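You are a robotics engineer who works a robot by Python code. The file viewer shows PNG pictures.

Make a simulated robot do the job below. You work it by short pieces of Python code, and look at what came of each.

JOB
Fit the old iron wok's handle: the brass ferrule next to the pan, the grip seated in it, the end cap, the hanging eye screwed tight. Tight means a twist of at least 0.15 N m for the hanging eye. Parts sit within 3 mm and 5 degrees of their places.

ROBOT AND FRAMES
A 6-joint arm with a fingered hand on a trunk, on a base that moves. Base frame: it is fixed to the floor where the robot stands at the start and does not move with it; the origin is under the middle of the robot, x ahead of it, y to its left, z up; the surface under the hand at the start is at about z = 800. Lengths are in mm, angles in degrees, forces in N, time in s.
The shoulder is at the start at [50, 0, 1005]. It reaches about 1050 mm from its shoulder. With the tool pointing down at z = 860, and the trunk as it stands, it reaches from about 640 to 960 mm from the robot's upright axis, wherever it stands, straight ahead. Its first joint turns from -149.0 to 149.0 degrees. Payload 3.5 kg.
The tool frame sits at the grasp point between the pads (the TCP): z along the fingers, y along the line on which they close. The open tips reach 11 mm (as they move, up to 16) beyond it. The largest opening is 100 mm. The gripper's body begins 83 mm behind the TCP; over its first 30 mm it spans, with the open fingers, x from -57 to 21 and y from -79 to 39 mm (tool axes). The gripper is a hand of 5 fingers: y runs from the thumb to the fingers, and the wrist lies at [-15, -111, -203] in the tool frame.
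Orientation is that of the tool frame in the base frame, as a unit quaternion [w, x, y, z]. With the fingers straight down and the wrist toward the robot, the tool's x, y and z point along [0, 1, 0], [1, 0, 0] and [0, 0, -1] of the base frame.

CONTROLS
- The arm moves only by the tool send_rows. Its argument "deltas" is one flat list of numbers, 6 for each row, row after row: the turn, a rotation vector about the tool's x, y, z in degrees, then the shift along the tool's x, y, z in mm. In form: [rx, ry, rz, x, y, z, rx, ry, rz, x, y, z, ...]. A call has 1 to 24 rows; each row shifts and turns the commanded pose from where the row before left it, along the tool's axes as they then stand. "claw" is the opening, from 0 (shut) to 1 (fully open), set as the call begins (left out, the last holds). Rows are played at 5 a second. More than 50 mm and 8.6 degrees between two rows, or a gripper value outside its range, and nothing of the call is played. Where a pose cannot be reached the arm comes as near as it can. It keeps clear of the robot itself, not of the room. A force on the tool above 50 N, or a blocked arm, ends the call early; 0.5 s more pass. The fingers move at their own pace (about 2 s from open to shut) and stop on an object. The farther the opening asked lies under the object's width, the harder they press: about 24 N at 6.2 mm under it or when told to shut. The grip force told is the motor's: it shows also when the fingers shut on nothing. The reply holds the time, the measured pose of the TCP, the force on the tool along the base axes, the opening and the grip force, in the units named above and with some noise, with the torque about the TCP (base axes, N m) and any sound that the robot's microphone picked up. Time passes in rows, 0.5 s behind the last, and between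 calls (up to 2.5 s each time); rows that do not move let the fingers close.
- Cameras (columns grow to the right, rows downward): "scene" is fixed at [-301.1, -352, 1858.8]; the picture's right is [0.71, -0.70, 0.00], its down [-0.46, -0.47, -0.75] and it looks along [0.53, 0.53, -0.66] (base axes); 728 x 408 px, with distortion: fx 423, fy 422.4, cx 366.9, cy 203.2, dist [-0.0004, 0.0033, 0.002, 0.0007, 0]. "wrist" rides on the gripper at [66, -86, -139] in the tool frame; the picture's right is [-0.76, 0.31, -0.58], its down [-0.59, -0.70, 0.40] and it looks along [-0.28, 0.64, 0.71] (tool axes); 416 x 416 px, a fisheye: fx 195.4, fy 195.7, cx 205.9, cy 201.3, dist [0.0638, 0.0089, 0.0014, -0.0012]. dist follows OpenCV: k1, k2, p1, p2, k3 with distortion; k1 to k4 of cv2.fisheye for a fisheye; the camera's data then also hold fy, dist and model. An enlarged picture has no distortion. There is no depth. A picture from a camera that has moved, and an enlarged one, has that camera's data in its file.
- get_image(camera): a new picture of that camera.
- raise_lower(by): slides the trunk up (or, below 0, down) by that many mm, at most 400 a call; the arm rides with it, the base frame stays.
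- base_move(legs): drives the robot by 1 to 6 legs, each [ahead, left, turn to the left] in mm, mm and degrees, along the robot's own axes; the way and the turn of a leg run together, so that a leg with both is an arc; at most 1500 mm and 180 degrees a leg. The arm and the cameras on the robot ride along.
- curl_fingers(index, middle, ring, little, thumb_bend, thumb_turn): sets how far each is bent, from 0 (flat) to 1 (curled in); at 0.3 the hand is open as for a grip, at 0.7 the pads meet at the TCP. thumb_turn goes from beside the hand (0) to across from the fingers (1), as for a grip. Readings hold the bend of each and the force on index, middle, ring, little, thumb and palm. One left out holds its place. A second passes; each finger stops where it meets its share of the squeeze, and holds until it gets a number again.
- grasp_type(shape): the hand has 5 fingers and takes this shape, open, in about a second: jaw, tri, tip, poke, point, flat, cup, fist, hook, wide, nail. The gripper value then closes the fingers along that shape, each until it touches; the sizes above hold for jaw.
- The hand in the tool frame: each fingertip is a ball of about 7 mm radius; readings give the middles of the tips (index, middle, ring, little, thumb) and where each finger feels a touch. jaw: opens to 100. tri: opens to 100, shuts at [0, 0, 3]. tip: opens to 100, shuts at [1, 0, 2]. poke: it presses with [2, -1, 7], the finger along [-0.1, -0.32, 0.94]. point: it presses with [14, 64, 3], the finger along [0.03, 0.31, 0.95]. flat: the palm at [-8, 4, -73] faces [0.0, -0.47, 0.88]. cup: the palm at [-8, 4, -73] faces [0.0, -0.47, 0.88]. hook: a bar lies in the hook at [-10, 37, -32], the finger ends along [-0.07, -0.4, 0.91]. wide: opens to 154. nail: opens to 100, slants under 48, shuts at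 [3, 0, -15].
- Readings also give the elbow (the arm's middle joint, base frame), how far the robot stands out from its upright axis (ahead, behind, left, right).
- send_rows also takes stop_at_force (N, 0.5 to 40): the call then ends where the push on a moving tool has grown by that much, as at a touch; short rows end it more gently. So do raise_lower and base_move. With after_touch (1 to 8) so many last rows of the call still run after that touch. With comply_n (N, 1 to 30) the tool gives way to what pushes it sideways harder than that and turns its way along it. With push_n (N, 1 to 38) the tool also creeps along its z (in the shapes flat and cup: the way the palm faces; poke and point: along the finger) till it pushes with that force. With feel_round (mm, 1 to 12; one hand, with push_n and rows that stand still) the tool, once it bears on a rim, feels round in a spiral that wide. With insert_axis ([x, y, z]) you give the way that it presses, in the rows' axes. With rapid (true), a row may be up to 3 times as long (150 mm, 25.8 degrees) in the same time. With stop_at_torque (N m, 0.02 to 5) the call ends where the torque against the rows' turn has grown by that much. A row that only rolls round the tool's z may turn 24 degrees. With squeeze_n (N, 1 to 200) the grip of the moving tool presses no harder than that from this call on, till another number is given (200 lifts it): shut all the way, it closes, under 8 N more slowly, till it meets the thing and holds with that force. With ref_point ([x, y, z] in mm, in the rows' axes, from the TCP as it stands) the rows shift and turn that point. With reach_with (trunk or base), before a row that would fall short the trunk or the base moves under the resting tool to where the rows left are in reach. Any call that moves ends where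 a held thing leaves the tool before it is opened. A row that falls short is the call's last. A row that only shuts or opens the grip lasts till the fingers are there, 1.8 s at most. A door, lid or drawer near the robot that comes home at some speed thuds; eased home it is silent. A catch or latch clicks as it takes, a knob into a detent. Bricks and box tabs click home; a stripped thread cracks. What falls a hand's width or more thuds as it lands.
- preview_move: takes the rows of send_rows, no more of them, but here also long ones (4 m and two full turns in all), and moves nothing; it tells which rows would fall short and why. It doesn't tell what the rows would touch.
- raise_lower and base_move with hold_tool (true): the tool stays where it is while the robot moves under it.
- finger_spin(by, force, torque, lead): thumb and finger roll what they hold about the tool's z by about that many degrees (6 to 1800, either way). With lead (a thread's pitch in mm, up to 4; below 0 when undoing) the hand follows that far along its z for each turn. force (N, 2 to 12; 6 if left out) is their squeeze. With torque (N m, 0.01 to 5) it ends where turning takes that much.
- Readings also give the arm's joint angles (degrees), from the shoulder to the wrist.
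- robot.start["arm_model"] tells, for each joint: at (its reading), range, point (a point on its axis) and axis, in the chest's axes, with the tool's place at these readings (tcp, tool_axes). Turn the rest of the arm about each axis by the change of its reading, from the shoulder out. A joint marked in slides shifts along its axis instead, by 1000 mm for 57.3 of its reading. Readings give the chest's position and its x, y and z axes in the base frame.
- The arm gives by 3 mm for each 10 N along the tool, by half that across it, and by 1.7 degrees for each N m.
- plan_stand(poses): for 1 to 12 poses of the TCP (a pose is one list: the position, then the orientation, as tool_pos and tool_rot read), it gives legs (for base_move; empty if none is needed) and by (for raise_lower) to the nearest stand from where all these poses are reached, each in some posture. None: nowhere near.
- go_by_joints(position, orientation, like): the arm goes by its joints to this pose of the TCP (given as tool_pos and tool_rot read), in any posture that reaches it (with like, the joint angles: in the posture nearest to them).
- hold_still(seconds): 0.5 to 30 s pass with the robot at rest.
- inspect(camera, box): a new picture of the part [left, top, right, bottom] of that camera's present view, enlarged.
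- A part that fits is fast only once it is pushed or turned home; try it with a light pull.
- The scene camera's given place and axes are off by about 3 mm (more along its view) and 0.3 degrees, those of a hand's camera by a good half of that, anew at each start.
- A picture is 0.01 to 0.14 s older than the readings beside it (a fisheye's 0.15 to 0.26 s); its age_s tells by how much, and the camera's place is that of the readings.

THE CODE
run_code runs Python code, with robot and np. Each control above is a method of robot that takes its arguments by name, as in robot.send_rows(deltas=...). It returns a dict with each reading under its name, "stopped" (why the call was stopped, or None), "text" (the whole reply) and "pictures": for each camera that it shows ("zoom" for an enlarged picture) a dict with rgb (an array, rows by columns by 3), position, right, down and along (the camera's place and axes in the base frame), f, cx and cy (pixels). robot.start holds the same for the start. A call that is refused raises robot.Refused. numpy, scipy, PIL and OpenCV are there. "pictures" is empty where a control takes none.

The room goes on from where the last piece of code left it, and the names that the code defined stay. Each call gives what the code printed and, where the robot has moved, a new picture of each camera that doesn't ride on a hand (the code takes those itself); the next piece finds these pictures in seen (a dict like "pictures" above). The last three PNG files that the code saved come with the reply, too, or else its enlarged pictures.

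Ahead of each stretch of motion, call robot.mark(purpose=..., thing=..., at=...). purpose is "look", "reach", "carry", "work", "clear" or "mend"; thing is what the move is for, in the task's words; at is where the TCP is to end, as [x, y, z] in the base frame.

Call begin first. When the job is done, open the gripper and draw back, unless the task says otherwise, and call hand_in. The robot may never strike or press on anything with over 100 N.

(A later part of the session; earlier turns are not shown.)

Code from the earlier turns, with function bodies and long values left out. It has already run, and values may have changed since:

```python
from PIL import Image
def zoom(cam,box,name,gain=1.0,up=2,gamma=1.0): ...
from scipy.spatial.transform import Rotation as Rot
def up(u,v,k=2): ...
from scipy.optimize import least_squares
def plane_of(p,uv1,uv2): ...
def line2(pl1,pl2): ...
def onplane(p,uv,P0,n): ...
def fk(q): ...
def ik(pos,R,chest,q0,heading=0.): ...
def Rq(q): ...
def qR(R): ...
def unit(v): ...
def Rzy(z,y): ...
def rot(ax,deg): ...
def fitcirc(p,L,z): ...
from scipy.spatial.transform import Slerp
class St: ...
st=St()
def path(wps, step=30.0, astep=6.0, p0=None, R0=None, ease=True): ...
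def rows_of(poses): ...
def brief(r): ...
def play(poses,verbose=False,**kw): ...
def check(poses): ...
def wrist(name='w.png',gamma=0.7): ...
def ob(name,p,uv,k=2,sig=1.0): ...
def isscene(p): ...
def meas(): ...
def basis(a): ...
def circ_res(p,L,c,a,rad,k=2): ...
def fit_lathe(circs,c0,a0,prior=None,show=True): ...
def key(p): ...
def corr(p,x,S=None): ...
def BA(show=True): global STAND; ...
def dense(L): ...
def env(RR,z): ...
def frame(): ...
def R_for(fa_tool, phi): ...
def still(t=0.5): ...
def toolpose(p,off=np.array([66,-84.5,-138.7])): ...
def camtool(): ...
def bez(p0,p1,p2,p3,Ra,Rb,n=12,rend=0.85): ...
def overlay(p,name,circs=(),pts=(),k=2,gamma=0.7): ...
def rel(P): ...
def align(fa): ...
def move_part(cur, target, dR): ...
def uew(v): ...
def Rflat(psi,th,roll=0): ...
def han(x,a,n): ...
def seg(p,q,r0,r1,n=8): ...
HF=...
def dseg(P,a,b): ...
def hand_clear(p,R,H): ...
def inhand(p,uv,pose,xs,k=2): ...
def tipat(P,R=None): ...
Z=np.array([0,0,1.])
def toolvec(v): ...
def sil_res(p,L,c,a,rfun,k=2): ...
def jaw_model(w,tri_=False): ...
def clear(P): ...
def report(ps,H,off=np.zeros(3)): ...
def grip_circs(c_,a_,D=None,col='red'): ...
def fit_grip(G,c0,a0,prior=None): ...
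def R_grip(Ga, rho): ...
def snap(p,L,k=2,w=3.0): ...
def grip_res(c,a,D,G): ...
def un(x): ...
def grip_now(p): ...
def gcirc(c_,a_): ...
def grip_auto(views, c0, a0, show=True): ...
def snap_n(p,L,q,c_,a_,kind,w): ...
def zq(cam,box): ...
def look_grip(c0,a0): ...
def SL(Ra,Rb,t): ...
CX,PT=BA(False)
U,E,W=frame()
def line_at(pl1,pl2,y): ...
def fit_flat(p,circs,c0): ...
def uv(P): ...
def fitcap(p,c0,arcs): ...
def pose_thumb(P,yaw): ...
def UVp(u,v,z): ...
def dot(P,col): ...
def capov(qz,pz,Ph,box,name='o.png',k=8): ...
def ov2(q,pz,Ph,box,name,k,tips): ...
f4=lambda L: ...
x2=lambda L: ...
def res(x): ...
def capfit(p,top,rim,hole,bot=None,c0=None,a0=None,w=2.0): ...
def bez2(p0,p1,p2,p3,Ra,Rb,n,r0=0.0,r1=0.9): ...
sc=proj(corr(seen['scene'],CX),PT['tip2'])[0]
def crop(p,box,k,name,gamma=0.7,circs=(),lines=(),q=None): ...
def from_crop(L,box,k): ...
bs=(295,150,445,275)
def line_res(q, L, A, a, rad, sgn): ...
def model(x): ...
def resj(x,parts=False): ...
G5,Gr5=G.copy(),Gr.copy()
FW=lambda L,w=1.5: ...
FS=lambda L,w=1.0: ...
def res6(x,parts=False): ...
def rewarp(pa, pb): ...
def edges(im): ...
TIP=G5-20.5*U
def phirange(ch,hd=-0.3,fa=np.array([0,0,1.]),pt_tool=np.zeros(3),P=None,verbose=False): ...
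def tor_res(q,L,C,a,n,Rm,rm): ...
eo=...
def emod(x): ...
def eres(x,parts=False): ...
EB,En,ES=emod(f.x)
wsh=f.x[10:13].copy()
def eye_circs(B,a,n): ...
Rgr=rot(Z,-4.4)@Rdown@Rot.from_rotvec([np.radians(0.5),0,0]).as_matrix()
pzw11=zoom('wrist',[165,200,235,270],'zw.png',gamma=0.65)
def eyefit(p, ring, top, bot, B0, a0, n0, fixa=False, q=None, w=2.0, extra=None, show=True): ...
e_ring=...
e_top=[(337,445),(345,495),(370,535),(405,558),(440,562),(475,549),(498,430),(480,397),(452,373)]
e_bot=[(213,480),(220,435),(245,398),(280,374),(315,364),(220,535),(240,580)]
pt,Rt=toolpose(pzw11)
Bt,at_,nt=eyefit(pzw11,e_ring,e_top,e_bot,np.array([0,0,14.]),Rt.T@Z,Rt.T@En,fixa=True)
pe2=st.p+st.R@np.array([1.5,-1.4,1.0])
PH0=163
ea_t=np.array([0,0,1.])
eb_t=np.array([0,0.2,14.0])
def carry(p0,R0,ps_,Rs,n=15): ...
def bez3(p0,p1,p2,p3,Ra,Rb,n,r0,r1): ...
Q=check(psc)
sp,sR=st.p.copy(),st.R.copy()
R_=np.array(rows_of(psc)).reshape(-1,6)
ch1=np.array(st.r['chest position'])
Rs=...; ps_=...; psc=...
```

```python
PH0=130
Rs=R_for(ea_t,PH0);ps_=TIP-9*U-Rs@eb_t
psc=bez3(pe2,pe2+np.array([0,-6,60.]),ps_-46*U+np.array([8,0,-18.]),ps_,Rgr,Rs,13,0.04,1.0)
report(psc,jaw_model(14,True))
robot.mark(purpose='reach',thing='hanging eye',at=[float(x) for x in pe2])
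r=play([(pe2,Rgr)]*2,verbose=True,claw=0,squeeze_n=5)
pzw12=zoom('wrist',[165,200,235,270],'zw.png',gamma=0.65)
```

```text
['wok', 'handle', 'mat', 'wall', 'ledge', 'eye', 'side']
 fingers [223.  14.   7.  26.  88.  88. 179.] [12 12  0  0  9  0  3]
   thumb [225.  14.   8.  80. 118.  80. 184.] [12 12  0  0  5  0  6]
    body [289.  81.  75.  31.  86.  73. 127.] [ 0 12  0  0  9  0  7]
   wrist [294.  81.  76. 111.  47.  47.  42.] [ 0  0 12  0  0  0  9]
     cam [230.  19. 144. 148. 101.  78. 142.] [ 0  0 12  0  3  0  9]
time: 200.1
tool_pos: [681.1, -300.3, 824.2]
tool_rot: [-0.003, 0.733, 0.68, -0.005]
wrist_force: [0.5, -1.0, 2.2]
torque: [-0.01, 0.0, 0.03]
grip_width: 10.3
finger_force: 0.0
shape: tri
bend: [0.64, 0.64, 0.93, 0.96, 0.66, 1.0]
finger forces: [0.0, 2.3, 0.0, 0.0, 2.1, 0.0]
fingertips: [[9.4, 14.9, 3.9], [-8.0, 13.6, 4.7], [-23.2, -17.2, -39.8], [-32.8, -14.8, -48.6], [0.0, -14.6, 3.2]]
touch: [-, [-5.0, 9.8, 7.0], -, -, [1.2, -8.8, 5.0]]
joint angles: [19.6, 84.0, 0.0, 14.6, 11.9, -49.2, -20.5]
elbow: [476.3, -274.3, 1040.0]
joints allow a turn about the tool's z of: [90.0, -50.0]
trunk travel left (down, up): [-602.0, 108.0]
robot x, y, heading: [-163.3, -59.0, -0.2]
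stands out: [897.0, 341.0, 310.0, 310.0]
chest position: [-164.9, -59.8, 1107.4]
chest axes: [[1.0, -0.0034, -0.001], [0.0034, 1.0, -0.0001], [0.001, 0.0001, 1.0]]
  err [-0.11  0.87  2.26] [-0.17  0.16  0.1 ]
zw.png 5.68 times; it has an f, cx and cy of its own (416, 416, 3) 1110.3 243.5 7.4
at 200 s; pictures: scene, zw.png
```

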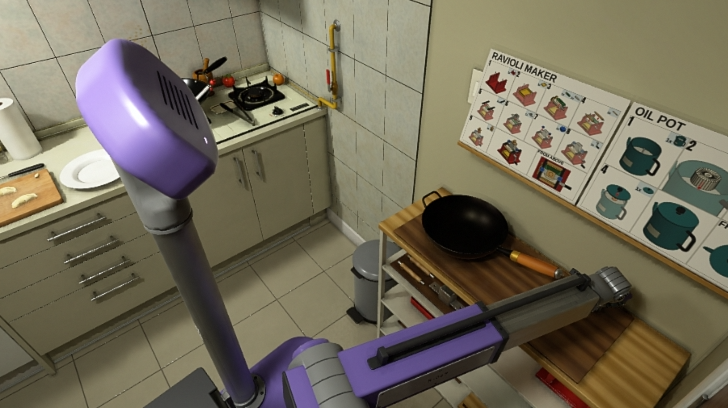

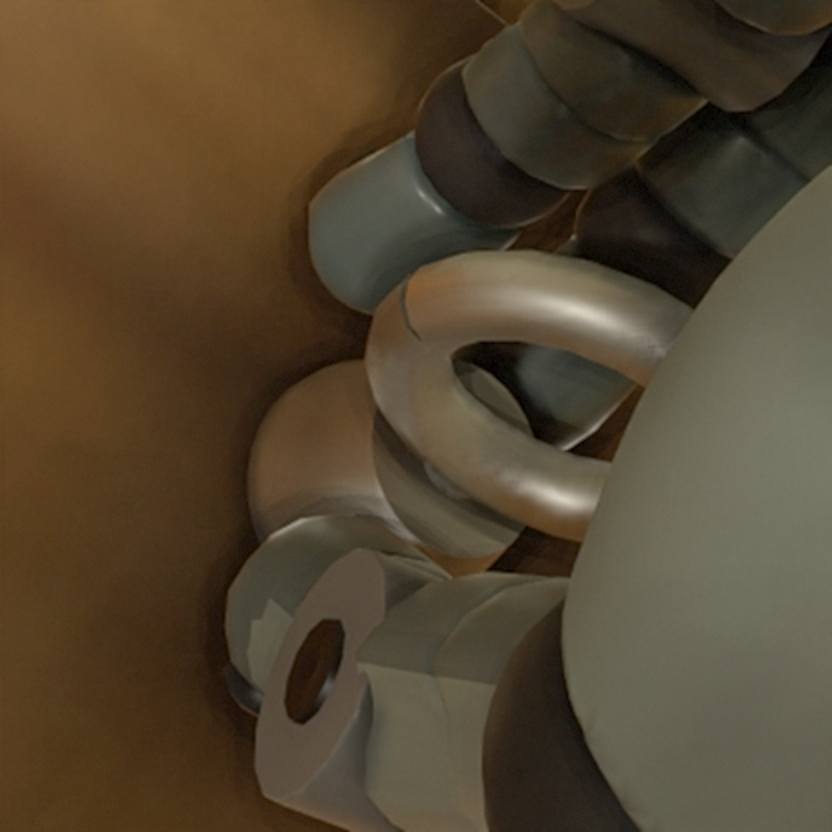

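```python
r=still(0.5);print(r['text'])
pzw13=zoom('wrist',[165,200,235,270],'zw.png',gamma=0.65)
```

```text
time: 200.6
tool_pos: [681.8, -300.9, 823.7]
tool_rot: [-0.004, 0.733, 0.68, -0.005]
wrist_force: [0.4, 0.8, 0.5]
mean force: [0.3, -0.19, 0.18]
torque: [0.05, -0.02, 0.02]
grip_width: 13.3
finger_force: 0.1
shape: tri
bend: [0.67, 0.65, 0.93, 0.96, 0.63, 1.0]
finger forces: [0.2, 0.4, 0.1, 0.1, 0.5, 0.0]
fingertips: [[8.9, 11.6, 2.7], [-9.0, 14.0, 4.0], [-23.2, -17.2, -39.8], [-32.8, -14.8, -48.6], [0.2, -17.0, 3.4]]
touch: [-, [-5.0, 9.1, 6.0], -, -, [1.1, -9.8, 3.8]]
joint angles: [19.6, 83.9, 0.0, 14.6, 12.0, -49.1, -20.5]
elbow: [476.2, -275.3, 1039.7]
trunk travel left (down, up): [-602.0, 108.0]
robot x, y, heading: [-163.3, -59.0, -0.2]
stands out: [899.0, 341.0, 310.0, 310.0]
chest position: [-164.8, -59.8, 1107.3]
chest axes: [[1.0, -0.0034, -0.0011], [0.0034, 1.0, -0.0001], [0.0011, 0.0001, 1.0]]
zw.png 5.68 times; it has an f, cx and cy of its own (416, 416, 3) 1110.3 243.5 7.4
at 201 s; pictures: scene, zw.png
```

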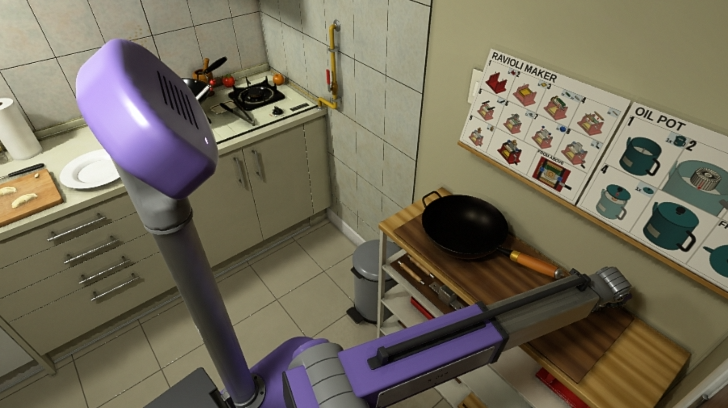

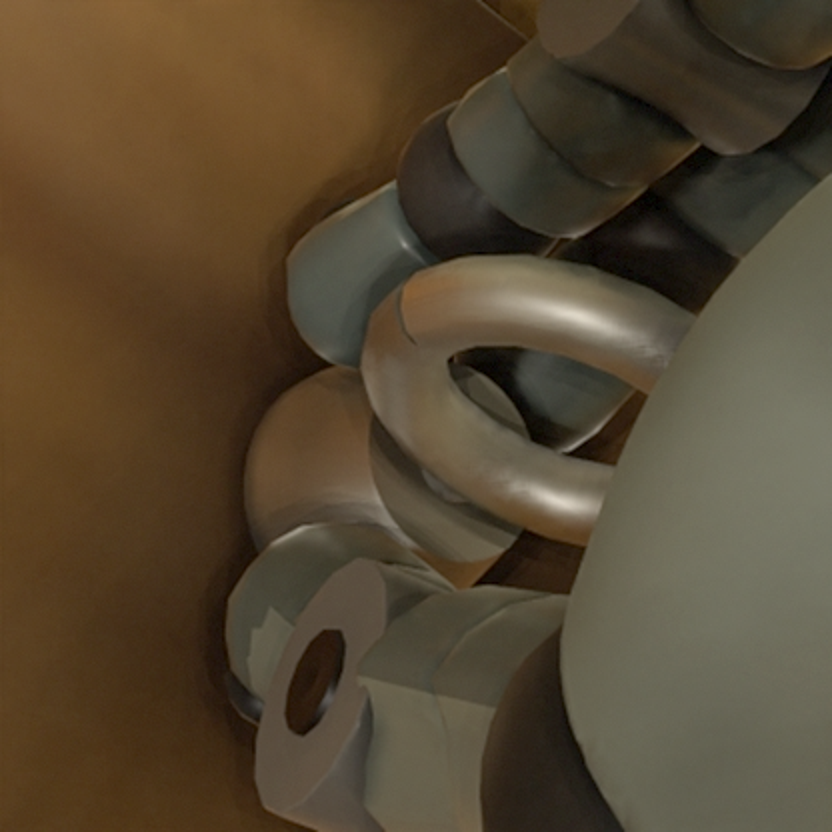

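```python
r=still(0.8);print(r['text'])
pzw13=zoom('wrist',[165,200,235,270],'zw.png',gamma=0.65)
```

```text
time: 201.4
tool_pos: [681.8, -301.0, 823.8]
tool_rot: [-0.004, 0.733, 0.68, -0.005]
wrist_force: [-0.1, -0.1, 0.0]
mean force: [-0.14, -0.04, -0.05]
torque: [0.01, -0.04, 0.01]
grip_width: 14.7
finger_force: 3.4
shape: tri
bend: [0.7, 0.65, 0.96, 0.99, 0.64, 1.0]
finger forces: [1.5, 1.7, 0.1, 0.1, 2.6, 0.1]
fingertips: [[8.7, 8.6, 2.2], [-8.3, 13.5, 4.2], [-22.7, -17.4, -45.1], [-32.9, -17.1, -53.1], [-0.3, -15.1, 2.9]]
touch: [[4.9, 5.5, 3.6], [-5.0, 8.5, 4.7], -, -, [0.2, -9.4, 3.7]]
joint angles: [19.6, 83.9, 0.0, 14.6, 12.0, -49.1, -20.5]
elbow: [476.1, -270.8, 1039.6]
trunk travel left (down, up): [-602.0, 108.0]
robot x, y, heading: [-163.3, -59.0, -0.2]
stands out: [898.0, 341.0, 310.0, 310.0]
chest position: [-164.8, -59.8, 1107.4]
chest axes: [[1.0, -0.0034, -0.0011], [0.0034, 1.0, -0.0001], [0.0011, 0.0001, 1.0]]
zw.png 5.68 times; it has an f, cx and cy of its own (416, 416, 3) 1110.3 243.5 7.4
at 201 s; pictures: scene, zw.png
```

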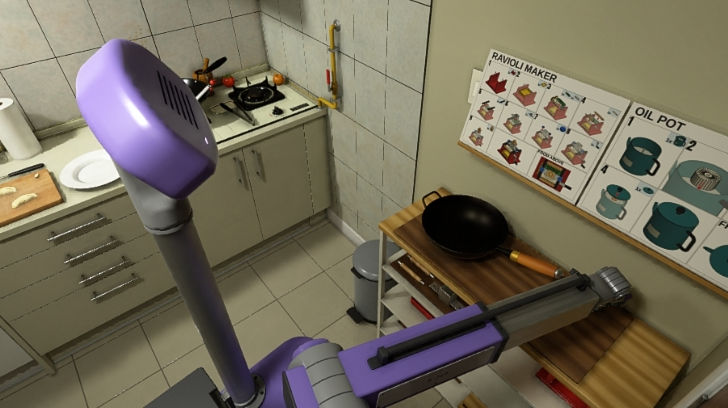

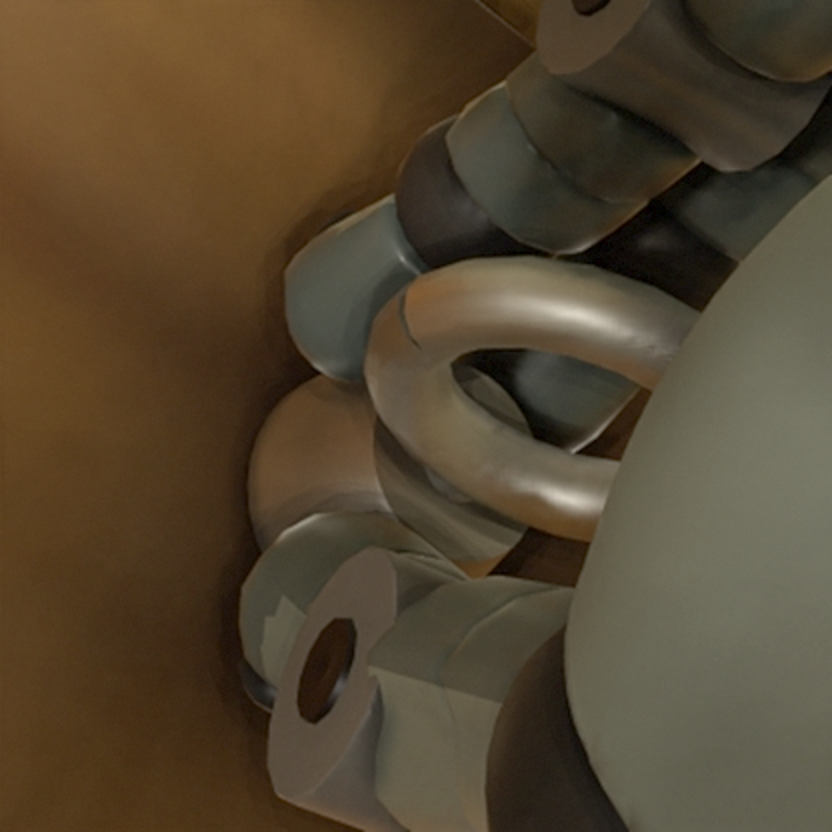

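```python
e_ring=[(364,365),(372,325),(400,287),(440,264),(490,256),(545,258),(605,273),(660,296),(690,312),(378,410),(410,448),(470,497),(530,526),(580,540),(452,365),(480,349),(525,349),(600,367),(640,385),(462,395),(500,425),(555,450),(605,461)]
e_top=[(372,440),(380,490),(405,530),(445,558),(480,559),(510,545),(530,428),(515,398),(485,372)]
e_bot=[(247,480),(254,438),(278,402),(310,379),(253,530)]
pt,Rt=toolpose(pzw13)
B13,a13,n13=eyefit(pzw13,e_ring,e_top,e_bot,np.array([0,0,14.]),np.array([0,0,-1.]),np.array([0,1.,0]),q=corr(pzw13,CX))
pl=st.p+np.array([0,-1,12.])
robot.mark(purpose='carry',thing='hanging eye',at=[float(x) for x in pl])
r=play([(st.p+np.array([0,0,4.]),st.R),(pl,st.R),(pl,st.R)],verbose=True)
pzw14=zoom('wrist',[165,200,235,270],'zw.png',gamma=0.65)
A_=edges(pzw13['rgb']);B_=edges(pzw14['rgb'])
Image.fromarray((np.stack([A_,B_,B_],-1)[80:380,90:370]*255).astype(np.uint8)).resize((840,900),Image.BICUBIC).save('o1.png')
```

```text
base [-0.99  0.27 13.57] axis [0.01 0.   1.  ] normal [ 0.04  1.   -0.  ] rms 0.62
time: 202.5
tool_pos: [681.6, -302.5, 834.9]
tool_rot: [-0.004, 0.733, 0.68, -0.005]
wrist_force: [0.7, -0.3, -1.1]
torque: [0.01, -0.02, 0.02]
grip_width: 14.3
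finger_force: 3.4
shape: tri
bend: [0.7, 0.65, 0.98, 1.0, 0.64, 1.0]
finger forces: [1.7, 1.8, 0.0, 0.0, 3.2, 0.0]
fingertips: [[8.7, 8.6, 2.2], [-8.3, 13.5, 4.2], [-22.7, -18.8, -48.3], [-31.3, -17.6, -57.1], [-0.3, -15.1, 2.9]]
touch: [[4.5, 5.1, 3.4], [-4.6, 8.9, 5.4], -, -, [0.0, -9.2, 4.9]]
joint angles: [19.7, 84.8, 0.0, 14.5, 11.9, -50.0, -20.4]
elbow: [477.7, -276.0, 1049.6]
joints allow a turn about the tool's z of: [90.0, -50.0]
trunk travel left (down, up): [-602.0, 108.0]
robot x, y, heading: [-163.3, -59.0, -0.2]
stands out: [898.0, 341.0, 310.0, 310.0]
chest position: [-164.7, -59.8, 1107.4]
chest axes: [[1.0, -0.0034, -0.0011], [0.0034, 1.0, -0.0001], [0.0011, 0.0001, 1.0]]
  err [ 0.39 -0.33  0.96] [-0.09  0.23  0.1 ]
zw.png 5.68 times; it has an f, cx and cy of its own (416, 416, 3) 1110.3 243.5 7.4
at 202 s; pictures: scene, zw.png, o1.png
```

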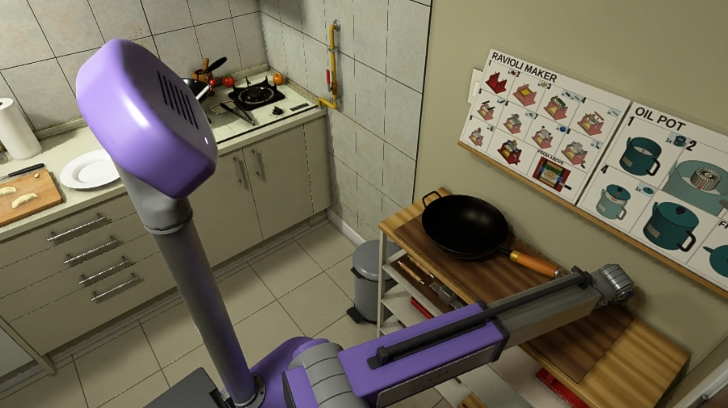

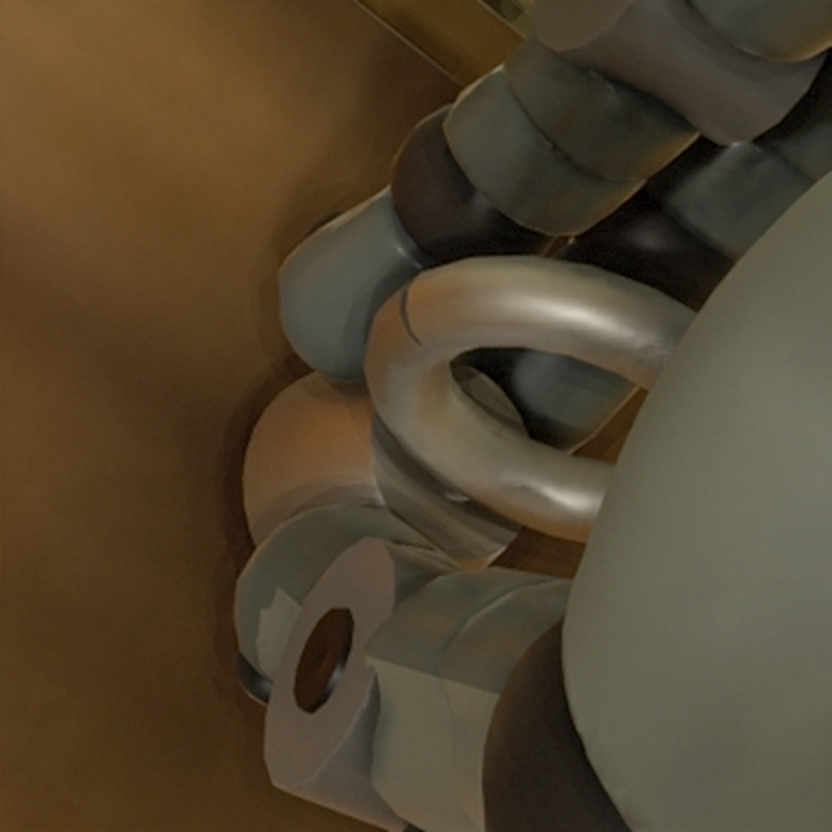

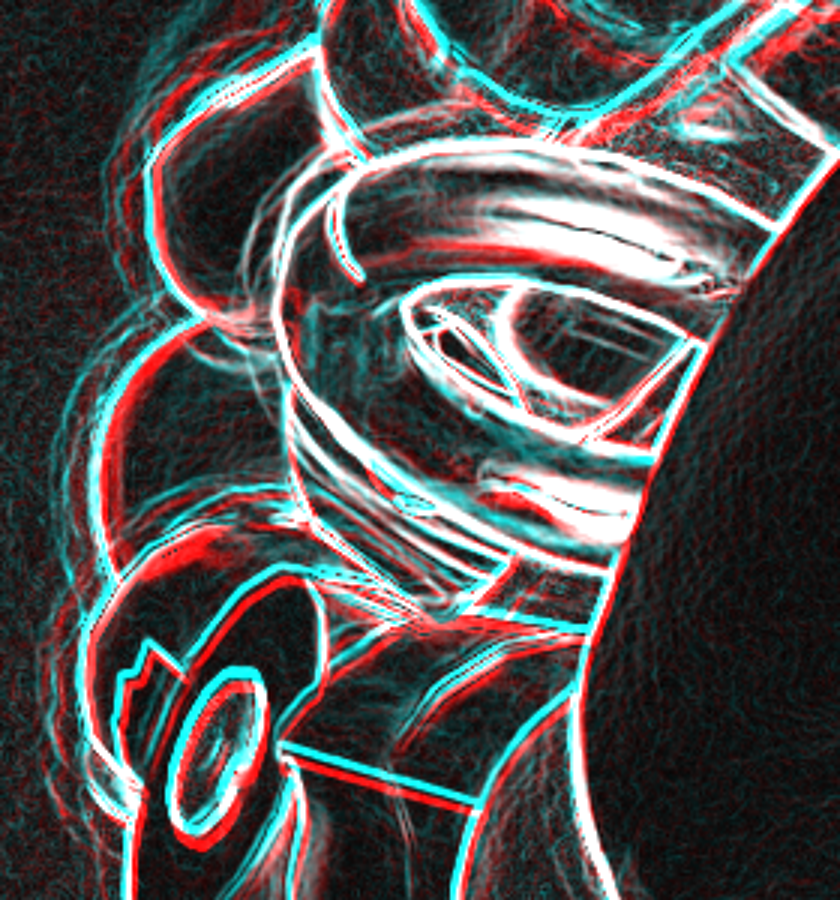

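```python
eb_t=np.array([-0.8,0.3,13.8]);ea_t=unit(np.array([0.012,0.003,1.]))
Rs=R_for(ea_t,PH0);ps_=TIP-7*U+0.5*E+1.0*W-Rs@eb_t
psc=bez3(st.p,st.p+np.array([0,-8,50.]),ps_-46*U+np.array([8,0,-16.]),ps_,st.R,Rs,13,0.0,1.0)
R_=np.array(rows_of(psc)).reshape(-1,6);print(np.linalg.norm(R_[:,:3],axis=1).max(),np.linalg.norm(R_[:,3:],axis=1).max())
report(psc,jaw_model(14,True))
robot.mark(purpose='carry',thing='hanging eye',at=[float(x) for x in ps_])
r=play(psc+[psc[-1]]*2,verbose=True)
pzw15=zoom('wrist',[165,200,235,270],'zw.png',gamma=0.65)
pzs15=zoom('scene',[int(sc[0]-60),int(sc[1]-34),int(sc[0]+60),int(sc[1]+34)],'z.png',gamma=0.8)
crop(pzs15,bs,8,'o1.png',gamma=0.6)
```

```text
6.937645035770288 22.18642672147428
        ['wok', 'handle', 'mat', 'wall', 'ledge', 'eye', 'side']
 fingers [221.  13.  18.  26.  86.  88. 177.] [12 12  0  0  9  0  3]
   thumb [222.  11.  18.  80. 116.  80. 183.] [12 12  0  0  5  0  6]
    body [290.  79.  84.  31.  85.  73. 125.] [12 12  0  0  8  0  6]
   wrist [305.  91.  79. 113.  43.  47.  44.] [ 0  0 12  0  0  0  9]
     cam [242.  33. 146. 151.  97.  78. 144.] [ 0  0 12  0  2  0  9]
time: 205.5
tool_pos: [589.9, -220.3, 956.7]
tool_rot: [-0.22, 0.378, 0.719, 0.541]
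wrist_force: [0.1, 0.5, 0.4]
mean force: [-0.51, 0.63, -0.37]
torque: [0.0, -0.01, 0.05]
grip_width: 9.6
finger_force: 4.0
shape: tri
bend: [0.69, 0.65, 1.0, 1.0, 0.65, 1.0]
finger forces: [1.6, 2.4, 0.1, 0.1, 3.1, 0.0]
fingertips: [[9.2, 8.1, 1.3], [-9.1, 13.3, 3.9], [-22.6, -19.1, -50.7], [-31.6, -16.7, -57.8], [-0.7, -15.0, 2.4]]
touch: [[3.9, 4.9, 4.5], [-5.8, 7.7, 4.6], -, -, [-1.7, -8.8, 3.7]]
joint angles: [31.2, 77.1, 0.0, 14.4, 96.8, -89.7, -56.3]
elbow: [408.6, -378.7, 967.0]
joints allow a turn about the tool's z of: [150.0, 0.0]
trunk travel left (down, up): [-602.0, 108.0]
robot x, y, heading: [-163.3, -59.0, -0.2]
stands out: [804.0, 341.0, 310.0, 426.0]
chest position: [-165.0, -60.0, 1107.4]
chest axes: [[1.0, -0.0034, -0.0009], [0.0034, 1.0, 0.0001], [0.0009, -0.0001, 1.0]]
  err [ 0.3  -0.05  1.6 ] [ 0.06 -0.04 -0.08]
zw.png 5.68 times; it has an f, cx and cy of its own (416, 416, 3) 1110.3 243.5 7.4
z.png 5.99 times; it has an f, cx and cy of its own (409, 728, 3) 2534.0 -808.7 -224.5
at 206 s; pictures: scene, zw.png, z.png, o1.png
```

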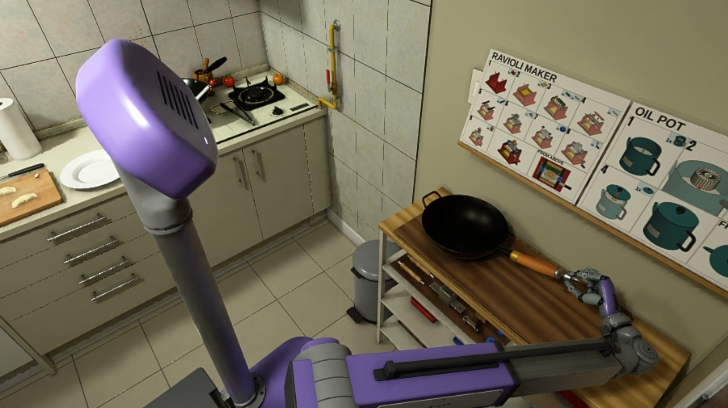

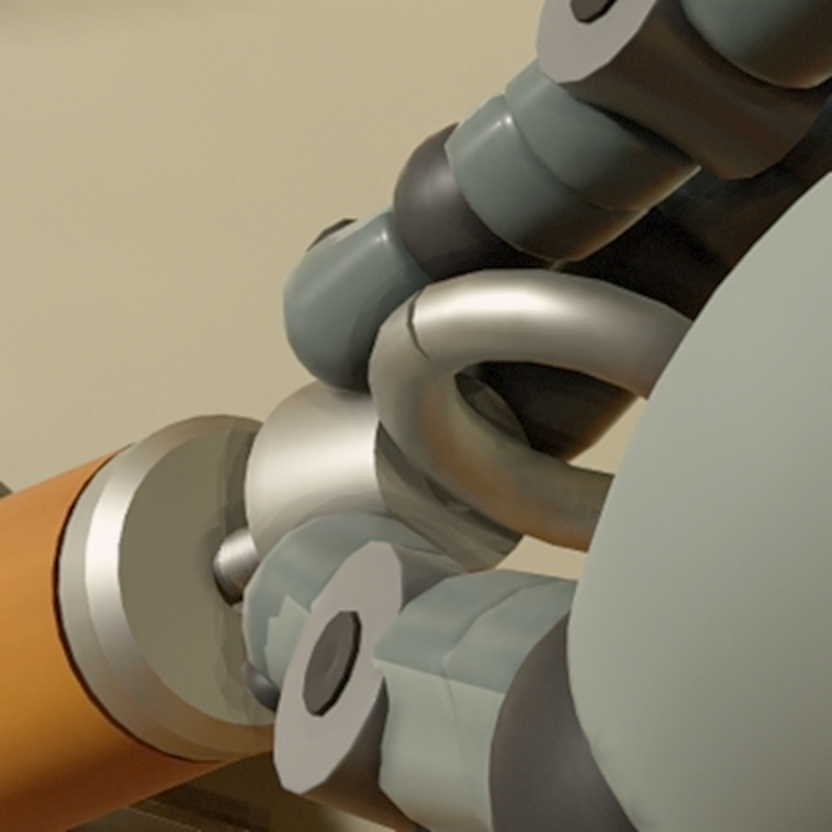

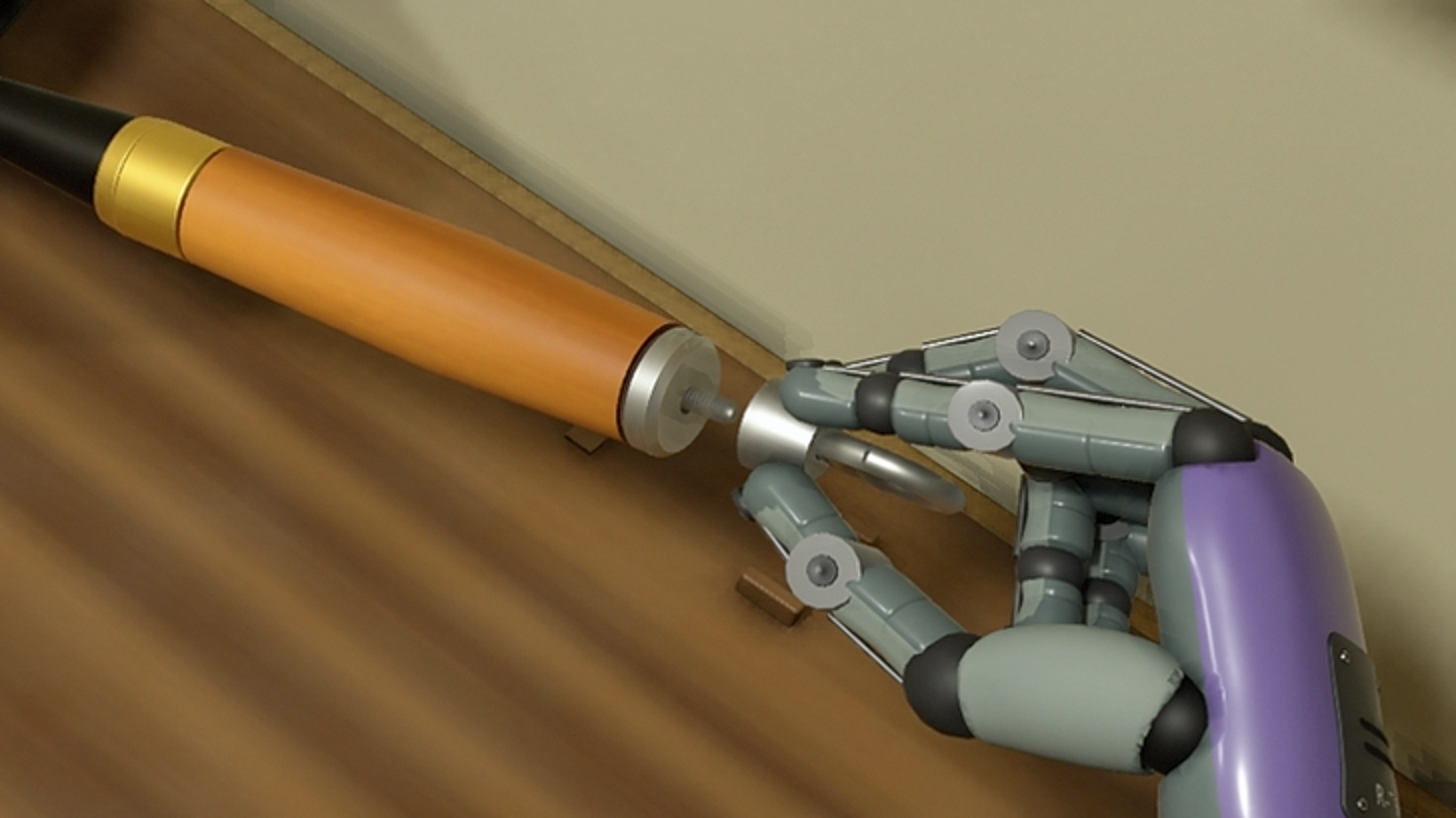

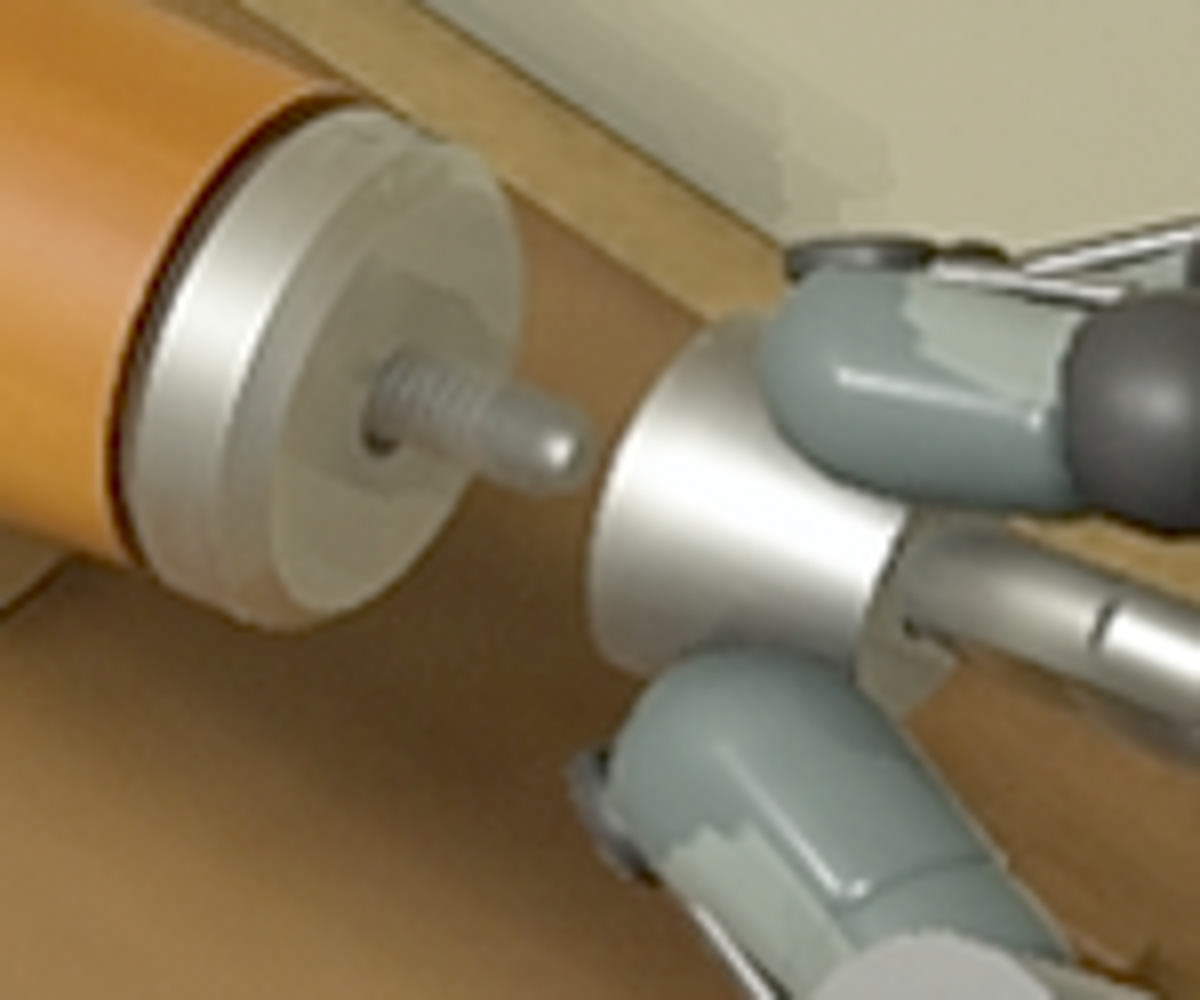

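```python
def jfit(pw_,ps__,wo,so,B0,a0,n0,capc0,show=True,rod=None,fixcap=False):
    rb,rt,hn,hc,Rm,rm=ES
    qw0,qs0=corr(pw_,CX),corr(ps__,CX);n0=unit(n0-(n0@a0)*a0)
    def un(x):
        q=dict(qw0);q['position']=qw0['position']+x[0:3];dR=Rot.from_rotvec(np.radians(x[6:9])).as_matrix()
        return q,B0+x[3:6],dR@a0,dR@n0,capc0+x[9:12],G5+x[12]*E+x[13]*W
    def res(x,parts=False):
        q,B,a,n,cc,G=un(x);P_={}
        for k,qq,o in (('w',q,wo),('s',qs0,so)):
            for kk,L in o.items():
                if kk=='ring': v=tor_res(qq,L,B+hc*a,a,n,Rm,rm)
                elif kk=='top': v=circ_res(qq,L,B+hn*a,a,rt)
                elif kk=='bot': v=circ_res(qq,L,B,a,rb)
                elif kk=='ctop': v=circ_res(qq,L,cc,U,12.9)
                elif kk=='crim': v=circ_res(qq,L,cc+2.1*U,U,15)
                elif kk=='cbot': v=circ_res(qq,L,cc+7.2*U,U,15)
                elif kk=='rod': v=line_res(qq,L,G-14*U,U,2.9,1)
                P_[k+kk]=v
        if parts: return P_
        return np.r_[np.concatenate([np.array(v)/(0.6 if k[0]=='w' else 0.35) for k,v in P_.items()]),x[0:3]/2.5,x[9:12]/(0.05 if fixcap else 0.6),x[12:14]/0.25]
    f=least_squares(res,np.zeros(14),loss='soft_l1',jac='3-point');q,B,a,n,cc,G=un(f.x)
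    if show:
        print(f.x.round(2),{k:round(float(np.sqrt(np.mean(np.square(v)))),2) for k,v in res(f.x,True).items()})
        print('mouth rel tip',uew(B-(G-20.5*U)).round(2),'axis',uew(-a).round(3),'cap top rel G',uew(cc-G).round(2))
    return q,B,a,n,cc,G
SW=lambda p,L,w=1.5:snap(p,L,w=w)
SS=lambda p,L,w=1.0:snap(p,from_crop(L,bs,8),w=w)
p=pzw15
wo=dict(ring=SW(p,[(369,372),(376,335),(405,300),(445,277),(500,269),(555,271),(615,286),(670,309),(380,420),(415,458),(530,536),(580,550),(456,378),(485,362),(530,363),(600,380),(640,397),(466,405),(503,435),(555,461),(605,474)]),
 top=SW(p,[(373,450),(381,495),(515,548),(528,440)]),bot=SW(p,[(246,485),(253,443),(275,408),(305,386),(252,535)]),
 ctop=SW(p,[(118,575),(125,515),(150,462),(130,640),(165,695),(215,722)]),cbot=SW(p,[(58,590),(66,530),(90,480),(70,660),(105,715),(160,752)]),crim=SW(p,[(85,580),(92,520),(150,432),(200,415),(245,419)]))
p=pzs15
so=dict(bot=SS(p,[(588,570),(596,500),(620,430),(660,365),(700,328),(592,625),(615,665)]),top=SS(p,[(860,640),(872,590),(895,535),(925,700),(945,670)]),
 ring=snap(p,[(870,445),(905,458),(940,474),(963,495),(850,472),(885,490),(920,505),(950,513)],w=1.5),
 rod=SS(p,[(480,375),(540,398),(470,472),(510,488)]),ctop=SS(p,[(272,530),(280,450),(310,350),(510,210),(522,280),(285,590),(325,615),(380,585),(440,520)]),
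 crim=SS(p,[(216,500),(232,400),(268,300),(320,215)]),cbot=SS(p,[(132,430),(155,340),(200,240),(260,160),(130,520)]))
pt,Rt=toolpose(pzw15)
q15,B,a,n,cc,G=jfit(pzw15,pzs15,wo,so,pt+Rt@eb_t,-Rt@ea_t,Rt@np.array([0.04,1,0]),Gr5-8*U)
CI=eye_circs(B,a,n)+[(cc,U,12.9,'red'),(cc+2.1*U,U,15,'lime'),(cc+7.2*U,U,15,'cyan'),(G-19.5*U,U,3,'blue'),(G-20.5*U,U,2.1,'blue'),(G-8*U,U,3,'blue'),(B,a,3,'magenta')]
crop(pzs15,(295,150,495,280),6,'o1.png',0.6,CI);crop(pzw15,(10,110,370,400),3,'o2.png',0.6,CI,q=q15)
sh=q15['position']-corr(pzw15,CX)['position'];print('eye in tool',Rt.T@(B-sh-pt),Rt.T@-a)
```

```text
[ 2.29  1.27 -1.68  1.6   1.1  -2.08  1.09  0.41  1.26 -0.3  -0.88  0.14 -0.02 -0.02] {'wring': 0.76, 'wtop': 0.65, 'wbot': 1.01, 'wctop': 1.0, 'wcbot': 1.49, 'wcrim': 0.31, 'sbot': 1.3, 'stop': 0.8, 'sring': 0.82, 'srod': 0.18, 'sctop': 0.37, 'scrim': 0.27, 'scbot': 0.27}
mouth rel tip [-6.1   1.12  0.66] axis [ 1.   -0.02  0.02] cap top rel G [-8.9   0.08 -1.07]
eye in tool [-0.72 -0.5  13.7 ] [ 0.04 -0.    1.  ]
at 206 s; pictures: o1.png, o2.png
```

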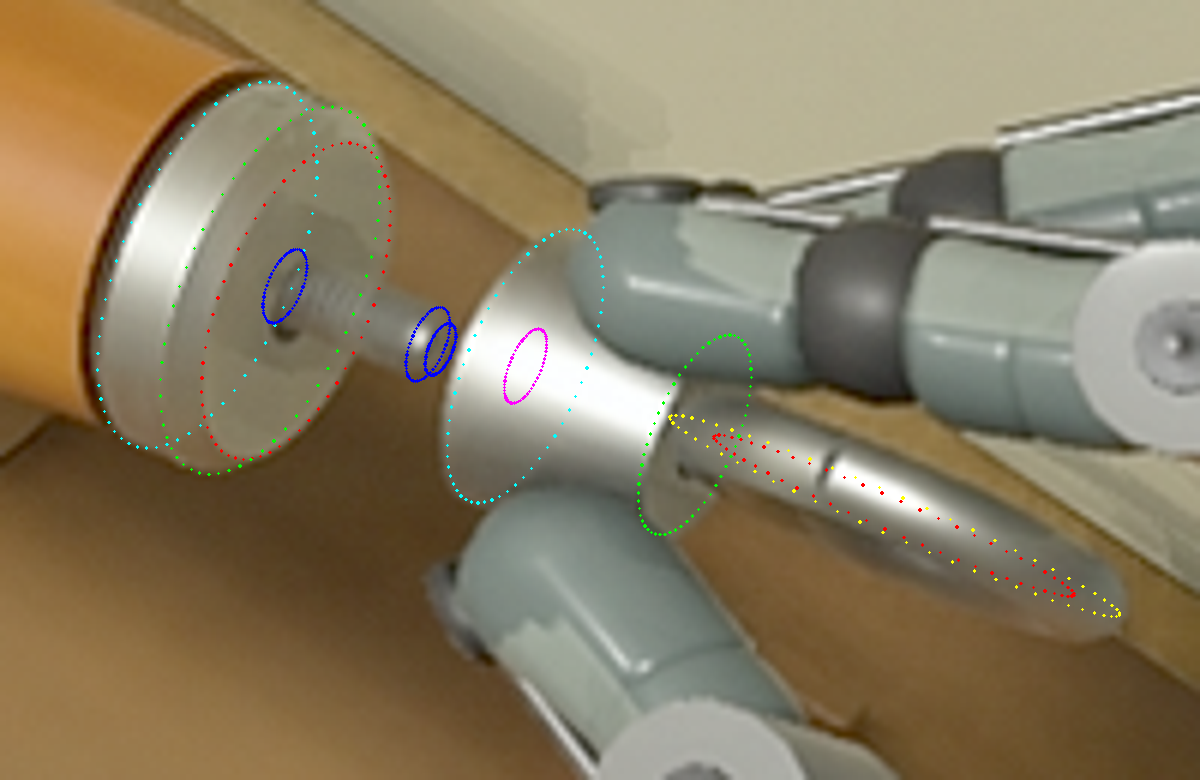

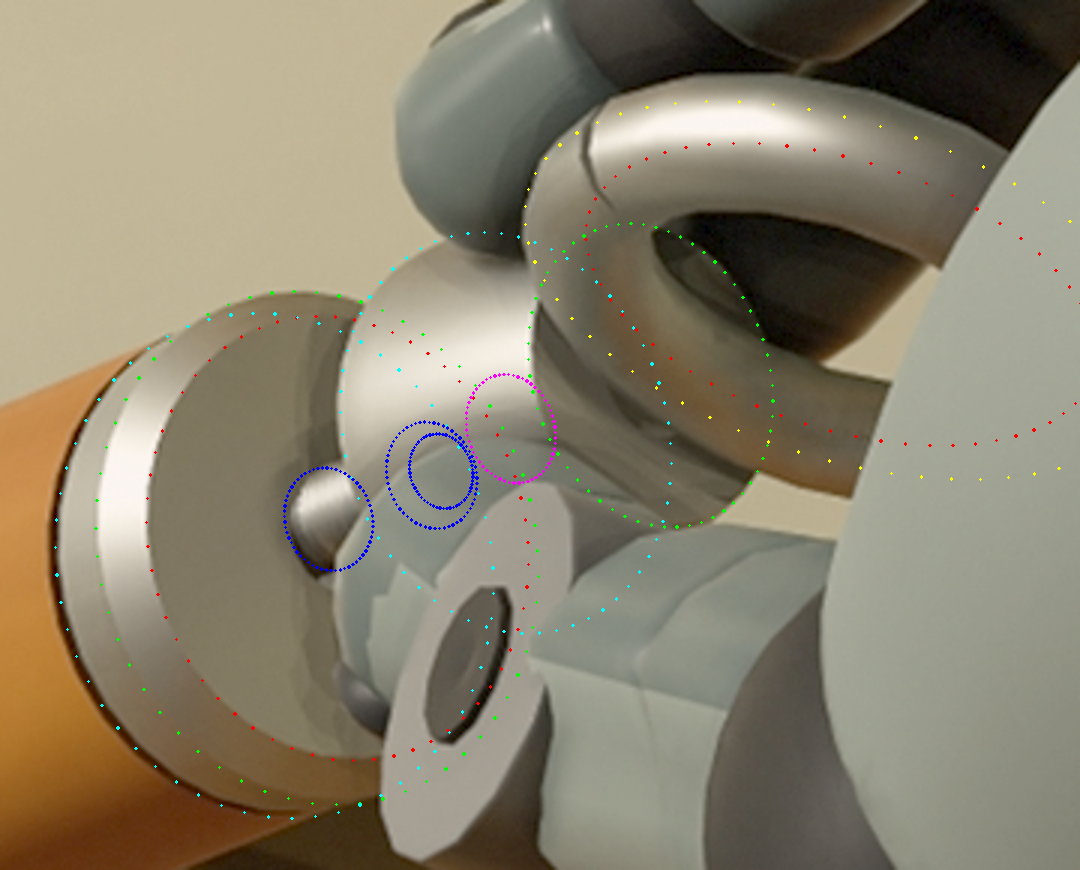

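```python
def big(x,parts=False):
    rb,rt,hn,hc,Rm,rm=x[:6];P_={}
    # standing views
    B=EB+x[6:9];n=rot(Z,x[9])@En
    for k,o in eo.items():
        q=corr(o['p'],CX)
        if k=='w': q['position']=q['position']+wsh+x[10:13]
        P_[k+'r']=tor_res(q,o['ring'],B+hc*Z,Z,n,Rm,rm);P_[k+'t']=circ_res(q,o['top'],B+hn*Z,Z,rt);P_[k+'b']=circ_res(q,o['bot'],B,Z,rb)
    q=corr(pzw15,CX);q['position']=q['position']+x[13:16];qs=corr(pzs15,CX);dR=Rot.from_rotvec(np.radians(x[19:22])).as_matrix()
    B2,a2,n2=B15+x[16:19],dR@a15,dR@n15;c2=cc15+x[22:25];ca=unit(U+x[25]*E/57.3+x[26]*W/57.3)
    for k,qq,o in (('w2',q,wo),('s2',qs,so)):
        for kk,L in o.items():
            if kk=='ring': v=tor_res(qq,L,B2+hc*a2,a2,n2,Rm,rm)
            elif kk=='top': v=circ_res(qq,L,B2+hn*a2,a2,rt)
            elif kk=='bot': v=circ_res(qq,L,B2,a2,rb)
            elif kk=='ctop': v=circ_res(qq,L,c2,ca,12.9)
            elif kk=='crim': v=circ_res(qq,L,c2+2.1*ca,ca,15)
            elif kk=='cbot': v=circ_res(qq,L,c2+x[27]*ca,ca,15)
            else: continue
            P_[k+kk]=v
    if parts: return P_,B2,a2,n2,c2,ca,q
    return np.r_[np.concatenate([np.array(v)/(0.6 if k[0]=='w' or k in('sr','st','sb') else 0.35) for k,v in P_.items()]),x[8]/1.0,x[10:13]/2,x[13:16]/2.5,x[25:27]/2]
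B15,a15,n15,cc15=B.copy(),a.copy(),n.copy(),cc.copy()
f=least_squares(big,np.r_[ES,np.zeros(21),7.2],loss='soft_l1',jac='3-point')
P_,B,a,n,cc,ca,q15=big(f.x,True)
print(f.x.round(2));print({k:round(float(np.sqrt(np.mean(np.square(v)))),2) for k,v in P_.items()})
print('mouth rel G',uew(B-G5).round(2),'axis',uew(-a).round(3),'cap',uew(cc-G5).round(2),uew(ca).round(3))
ES_old=ES.copy();ES=f.x[:6].copy()
CI=eye_circs(B,a,n)+[(cc,ca,12.9,'red'),(cc+2.1*ca,ca,15,'lime'),(G5-18.6*U,U,3,'blue'),(G5-19.6*U,U,2.1,'blue'),(cc+((G5-cc)@E)*E+((G5-cc)@W)*W,U,3,'blue'),(B,a,3,'magenta')]
crop(pzs15,(295,150,495,280),6,'o1.png',0.6,CI);crop(pzw15,(10,110,370,400),3,'o2.png',0.6,CI,q=q15)
```

```text
[10.89  7.98 13.93 28.89 12.92  3.18 -0.47 -0.03 -0.18  0.02 -0.25 -0.14  0.11 -0.1   0.68  0.75 -2.18  0.17  2.21 -0.02  0.12 -0.27 -2.27 -0.45
  2.38  0.36  0.2   7.22]
{'wr': 0.28, 'wt': 0.62, 'wb': 1.29, 'sr': 0.25, 'st': 0.32, 'sb': 1.42, 'w2ring': 0.64, 'w2top': 0.26, 'w2bot': 0.16, 'w2ctop': 0.95, 'w2cbot': 1.45, 'w2crim': 0.32, 's2bot': 0.46, 's2top': 0.31, 's2ring': 0.85, 's2ctop': 0.3, 's2crim': 0.24, 's2cbot': 0.28}
mouth rel G [-27.3   -1.09   2.73] axis [ 1.   -0.02  0.02] cap [-10.26  -2.17   0.96] [1.   0.01 0.  ]
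at 206 s; pictures: o1.png, o2.png
```

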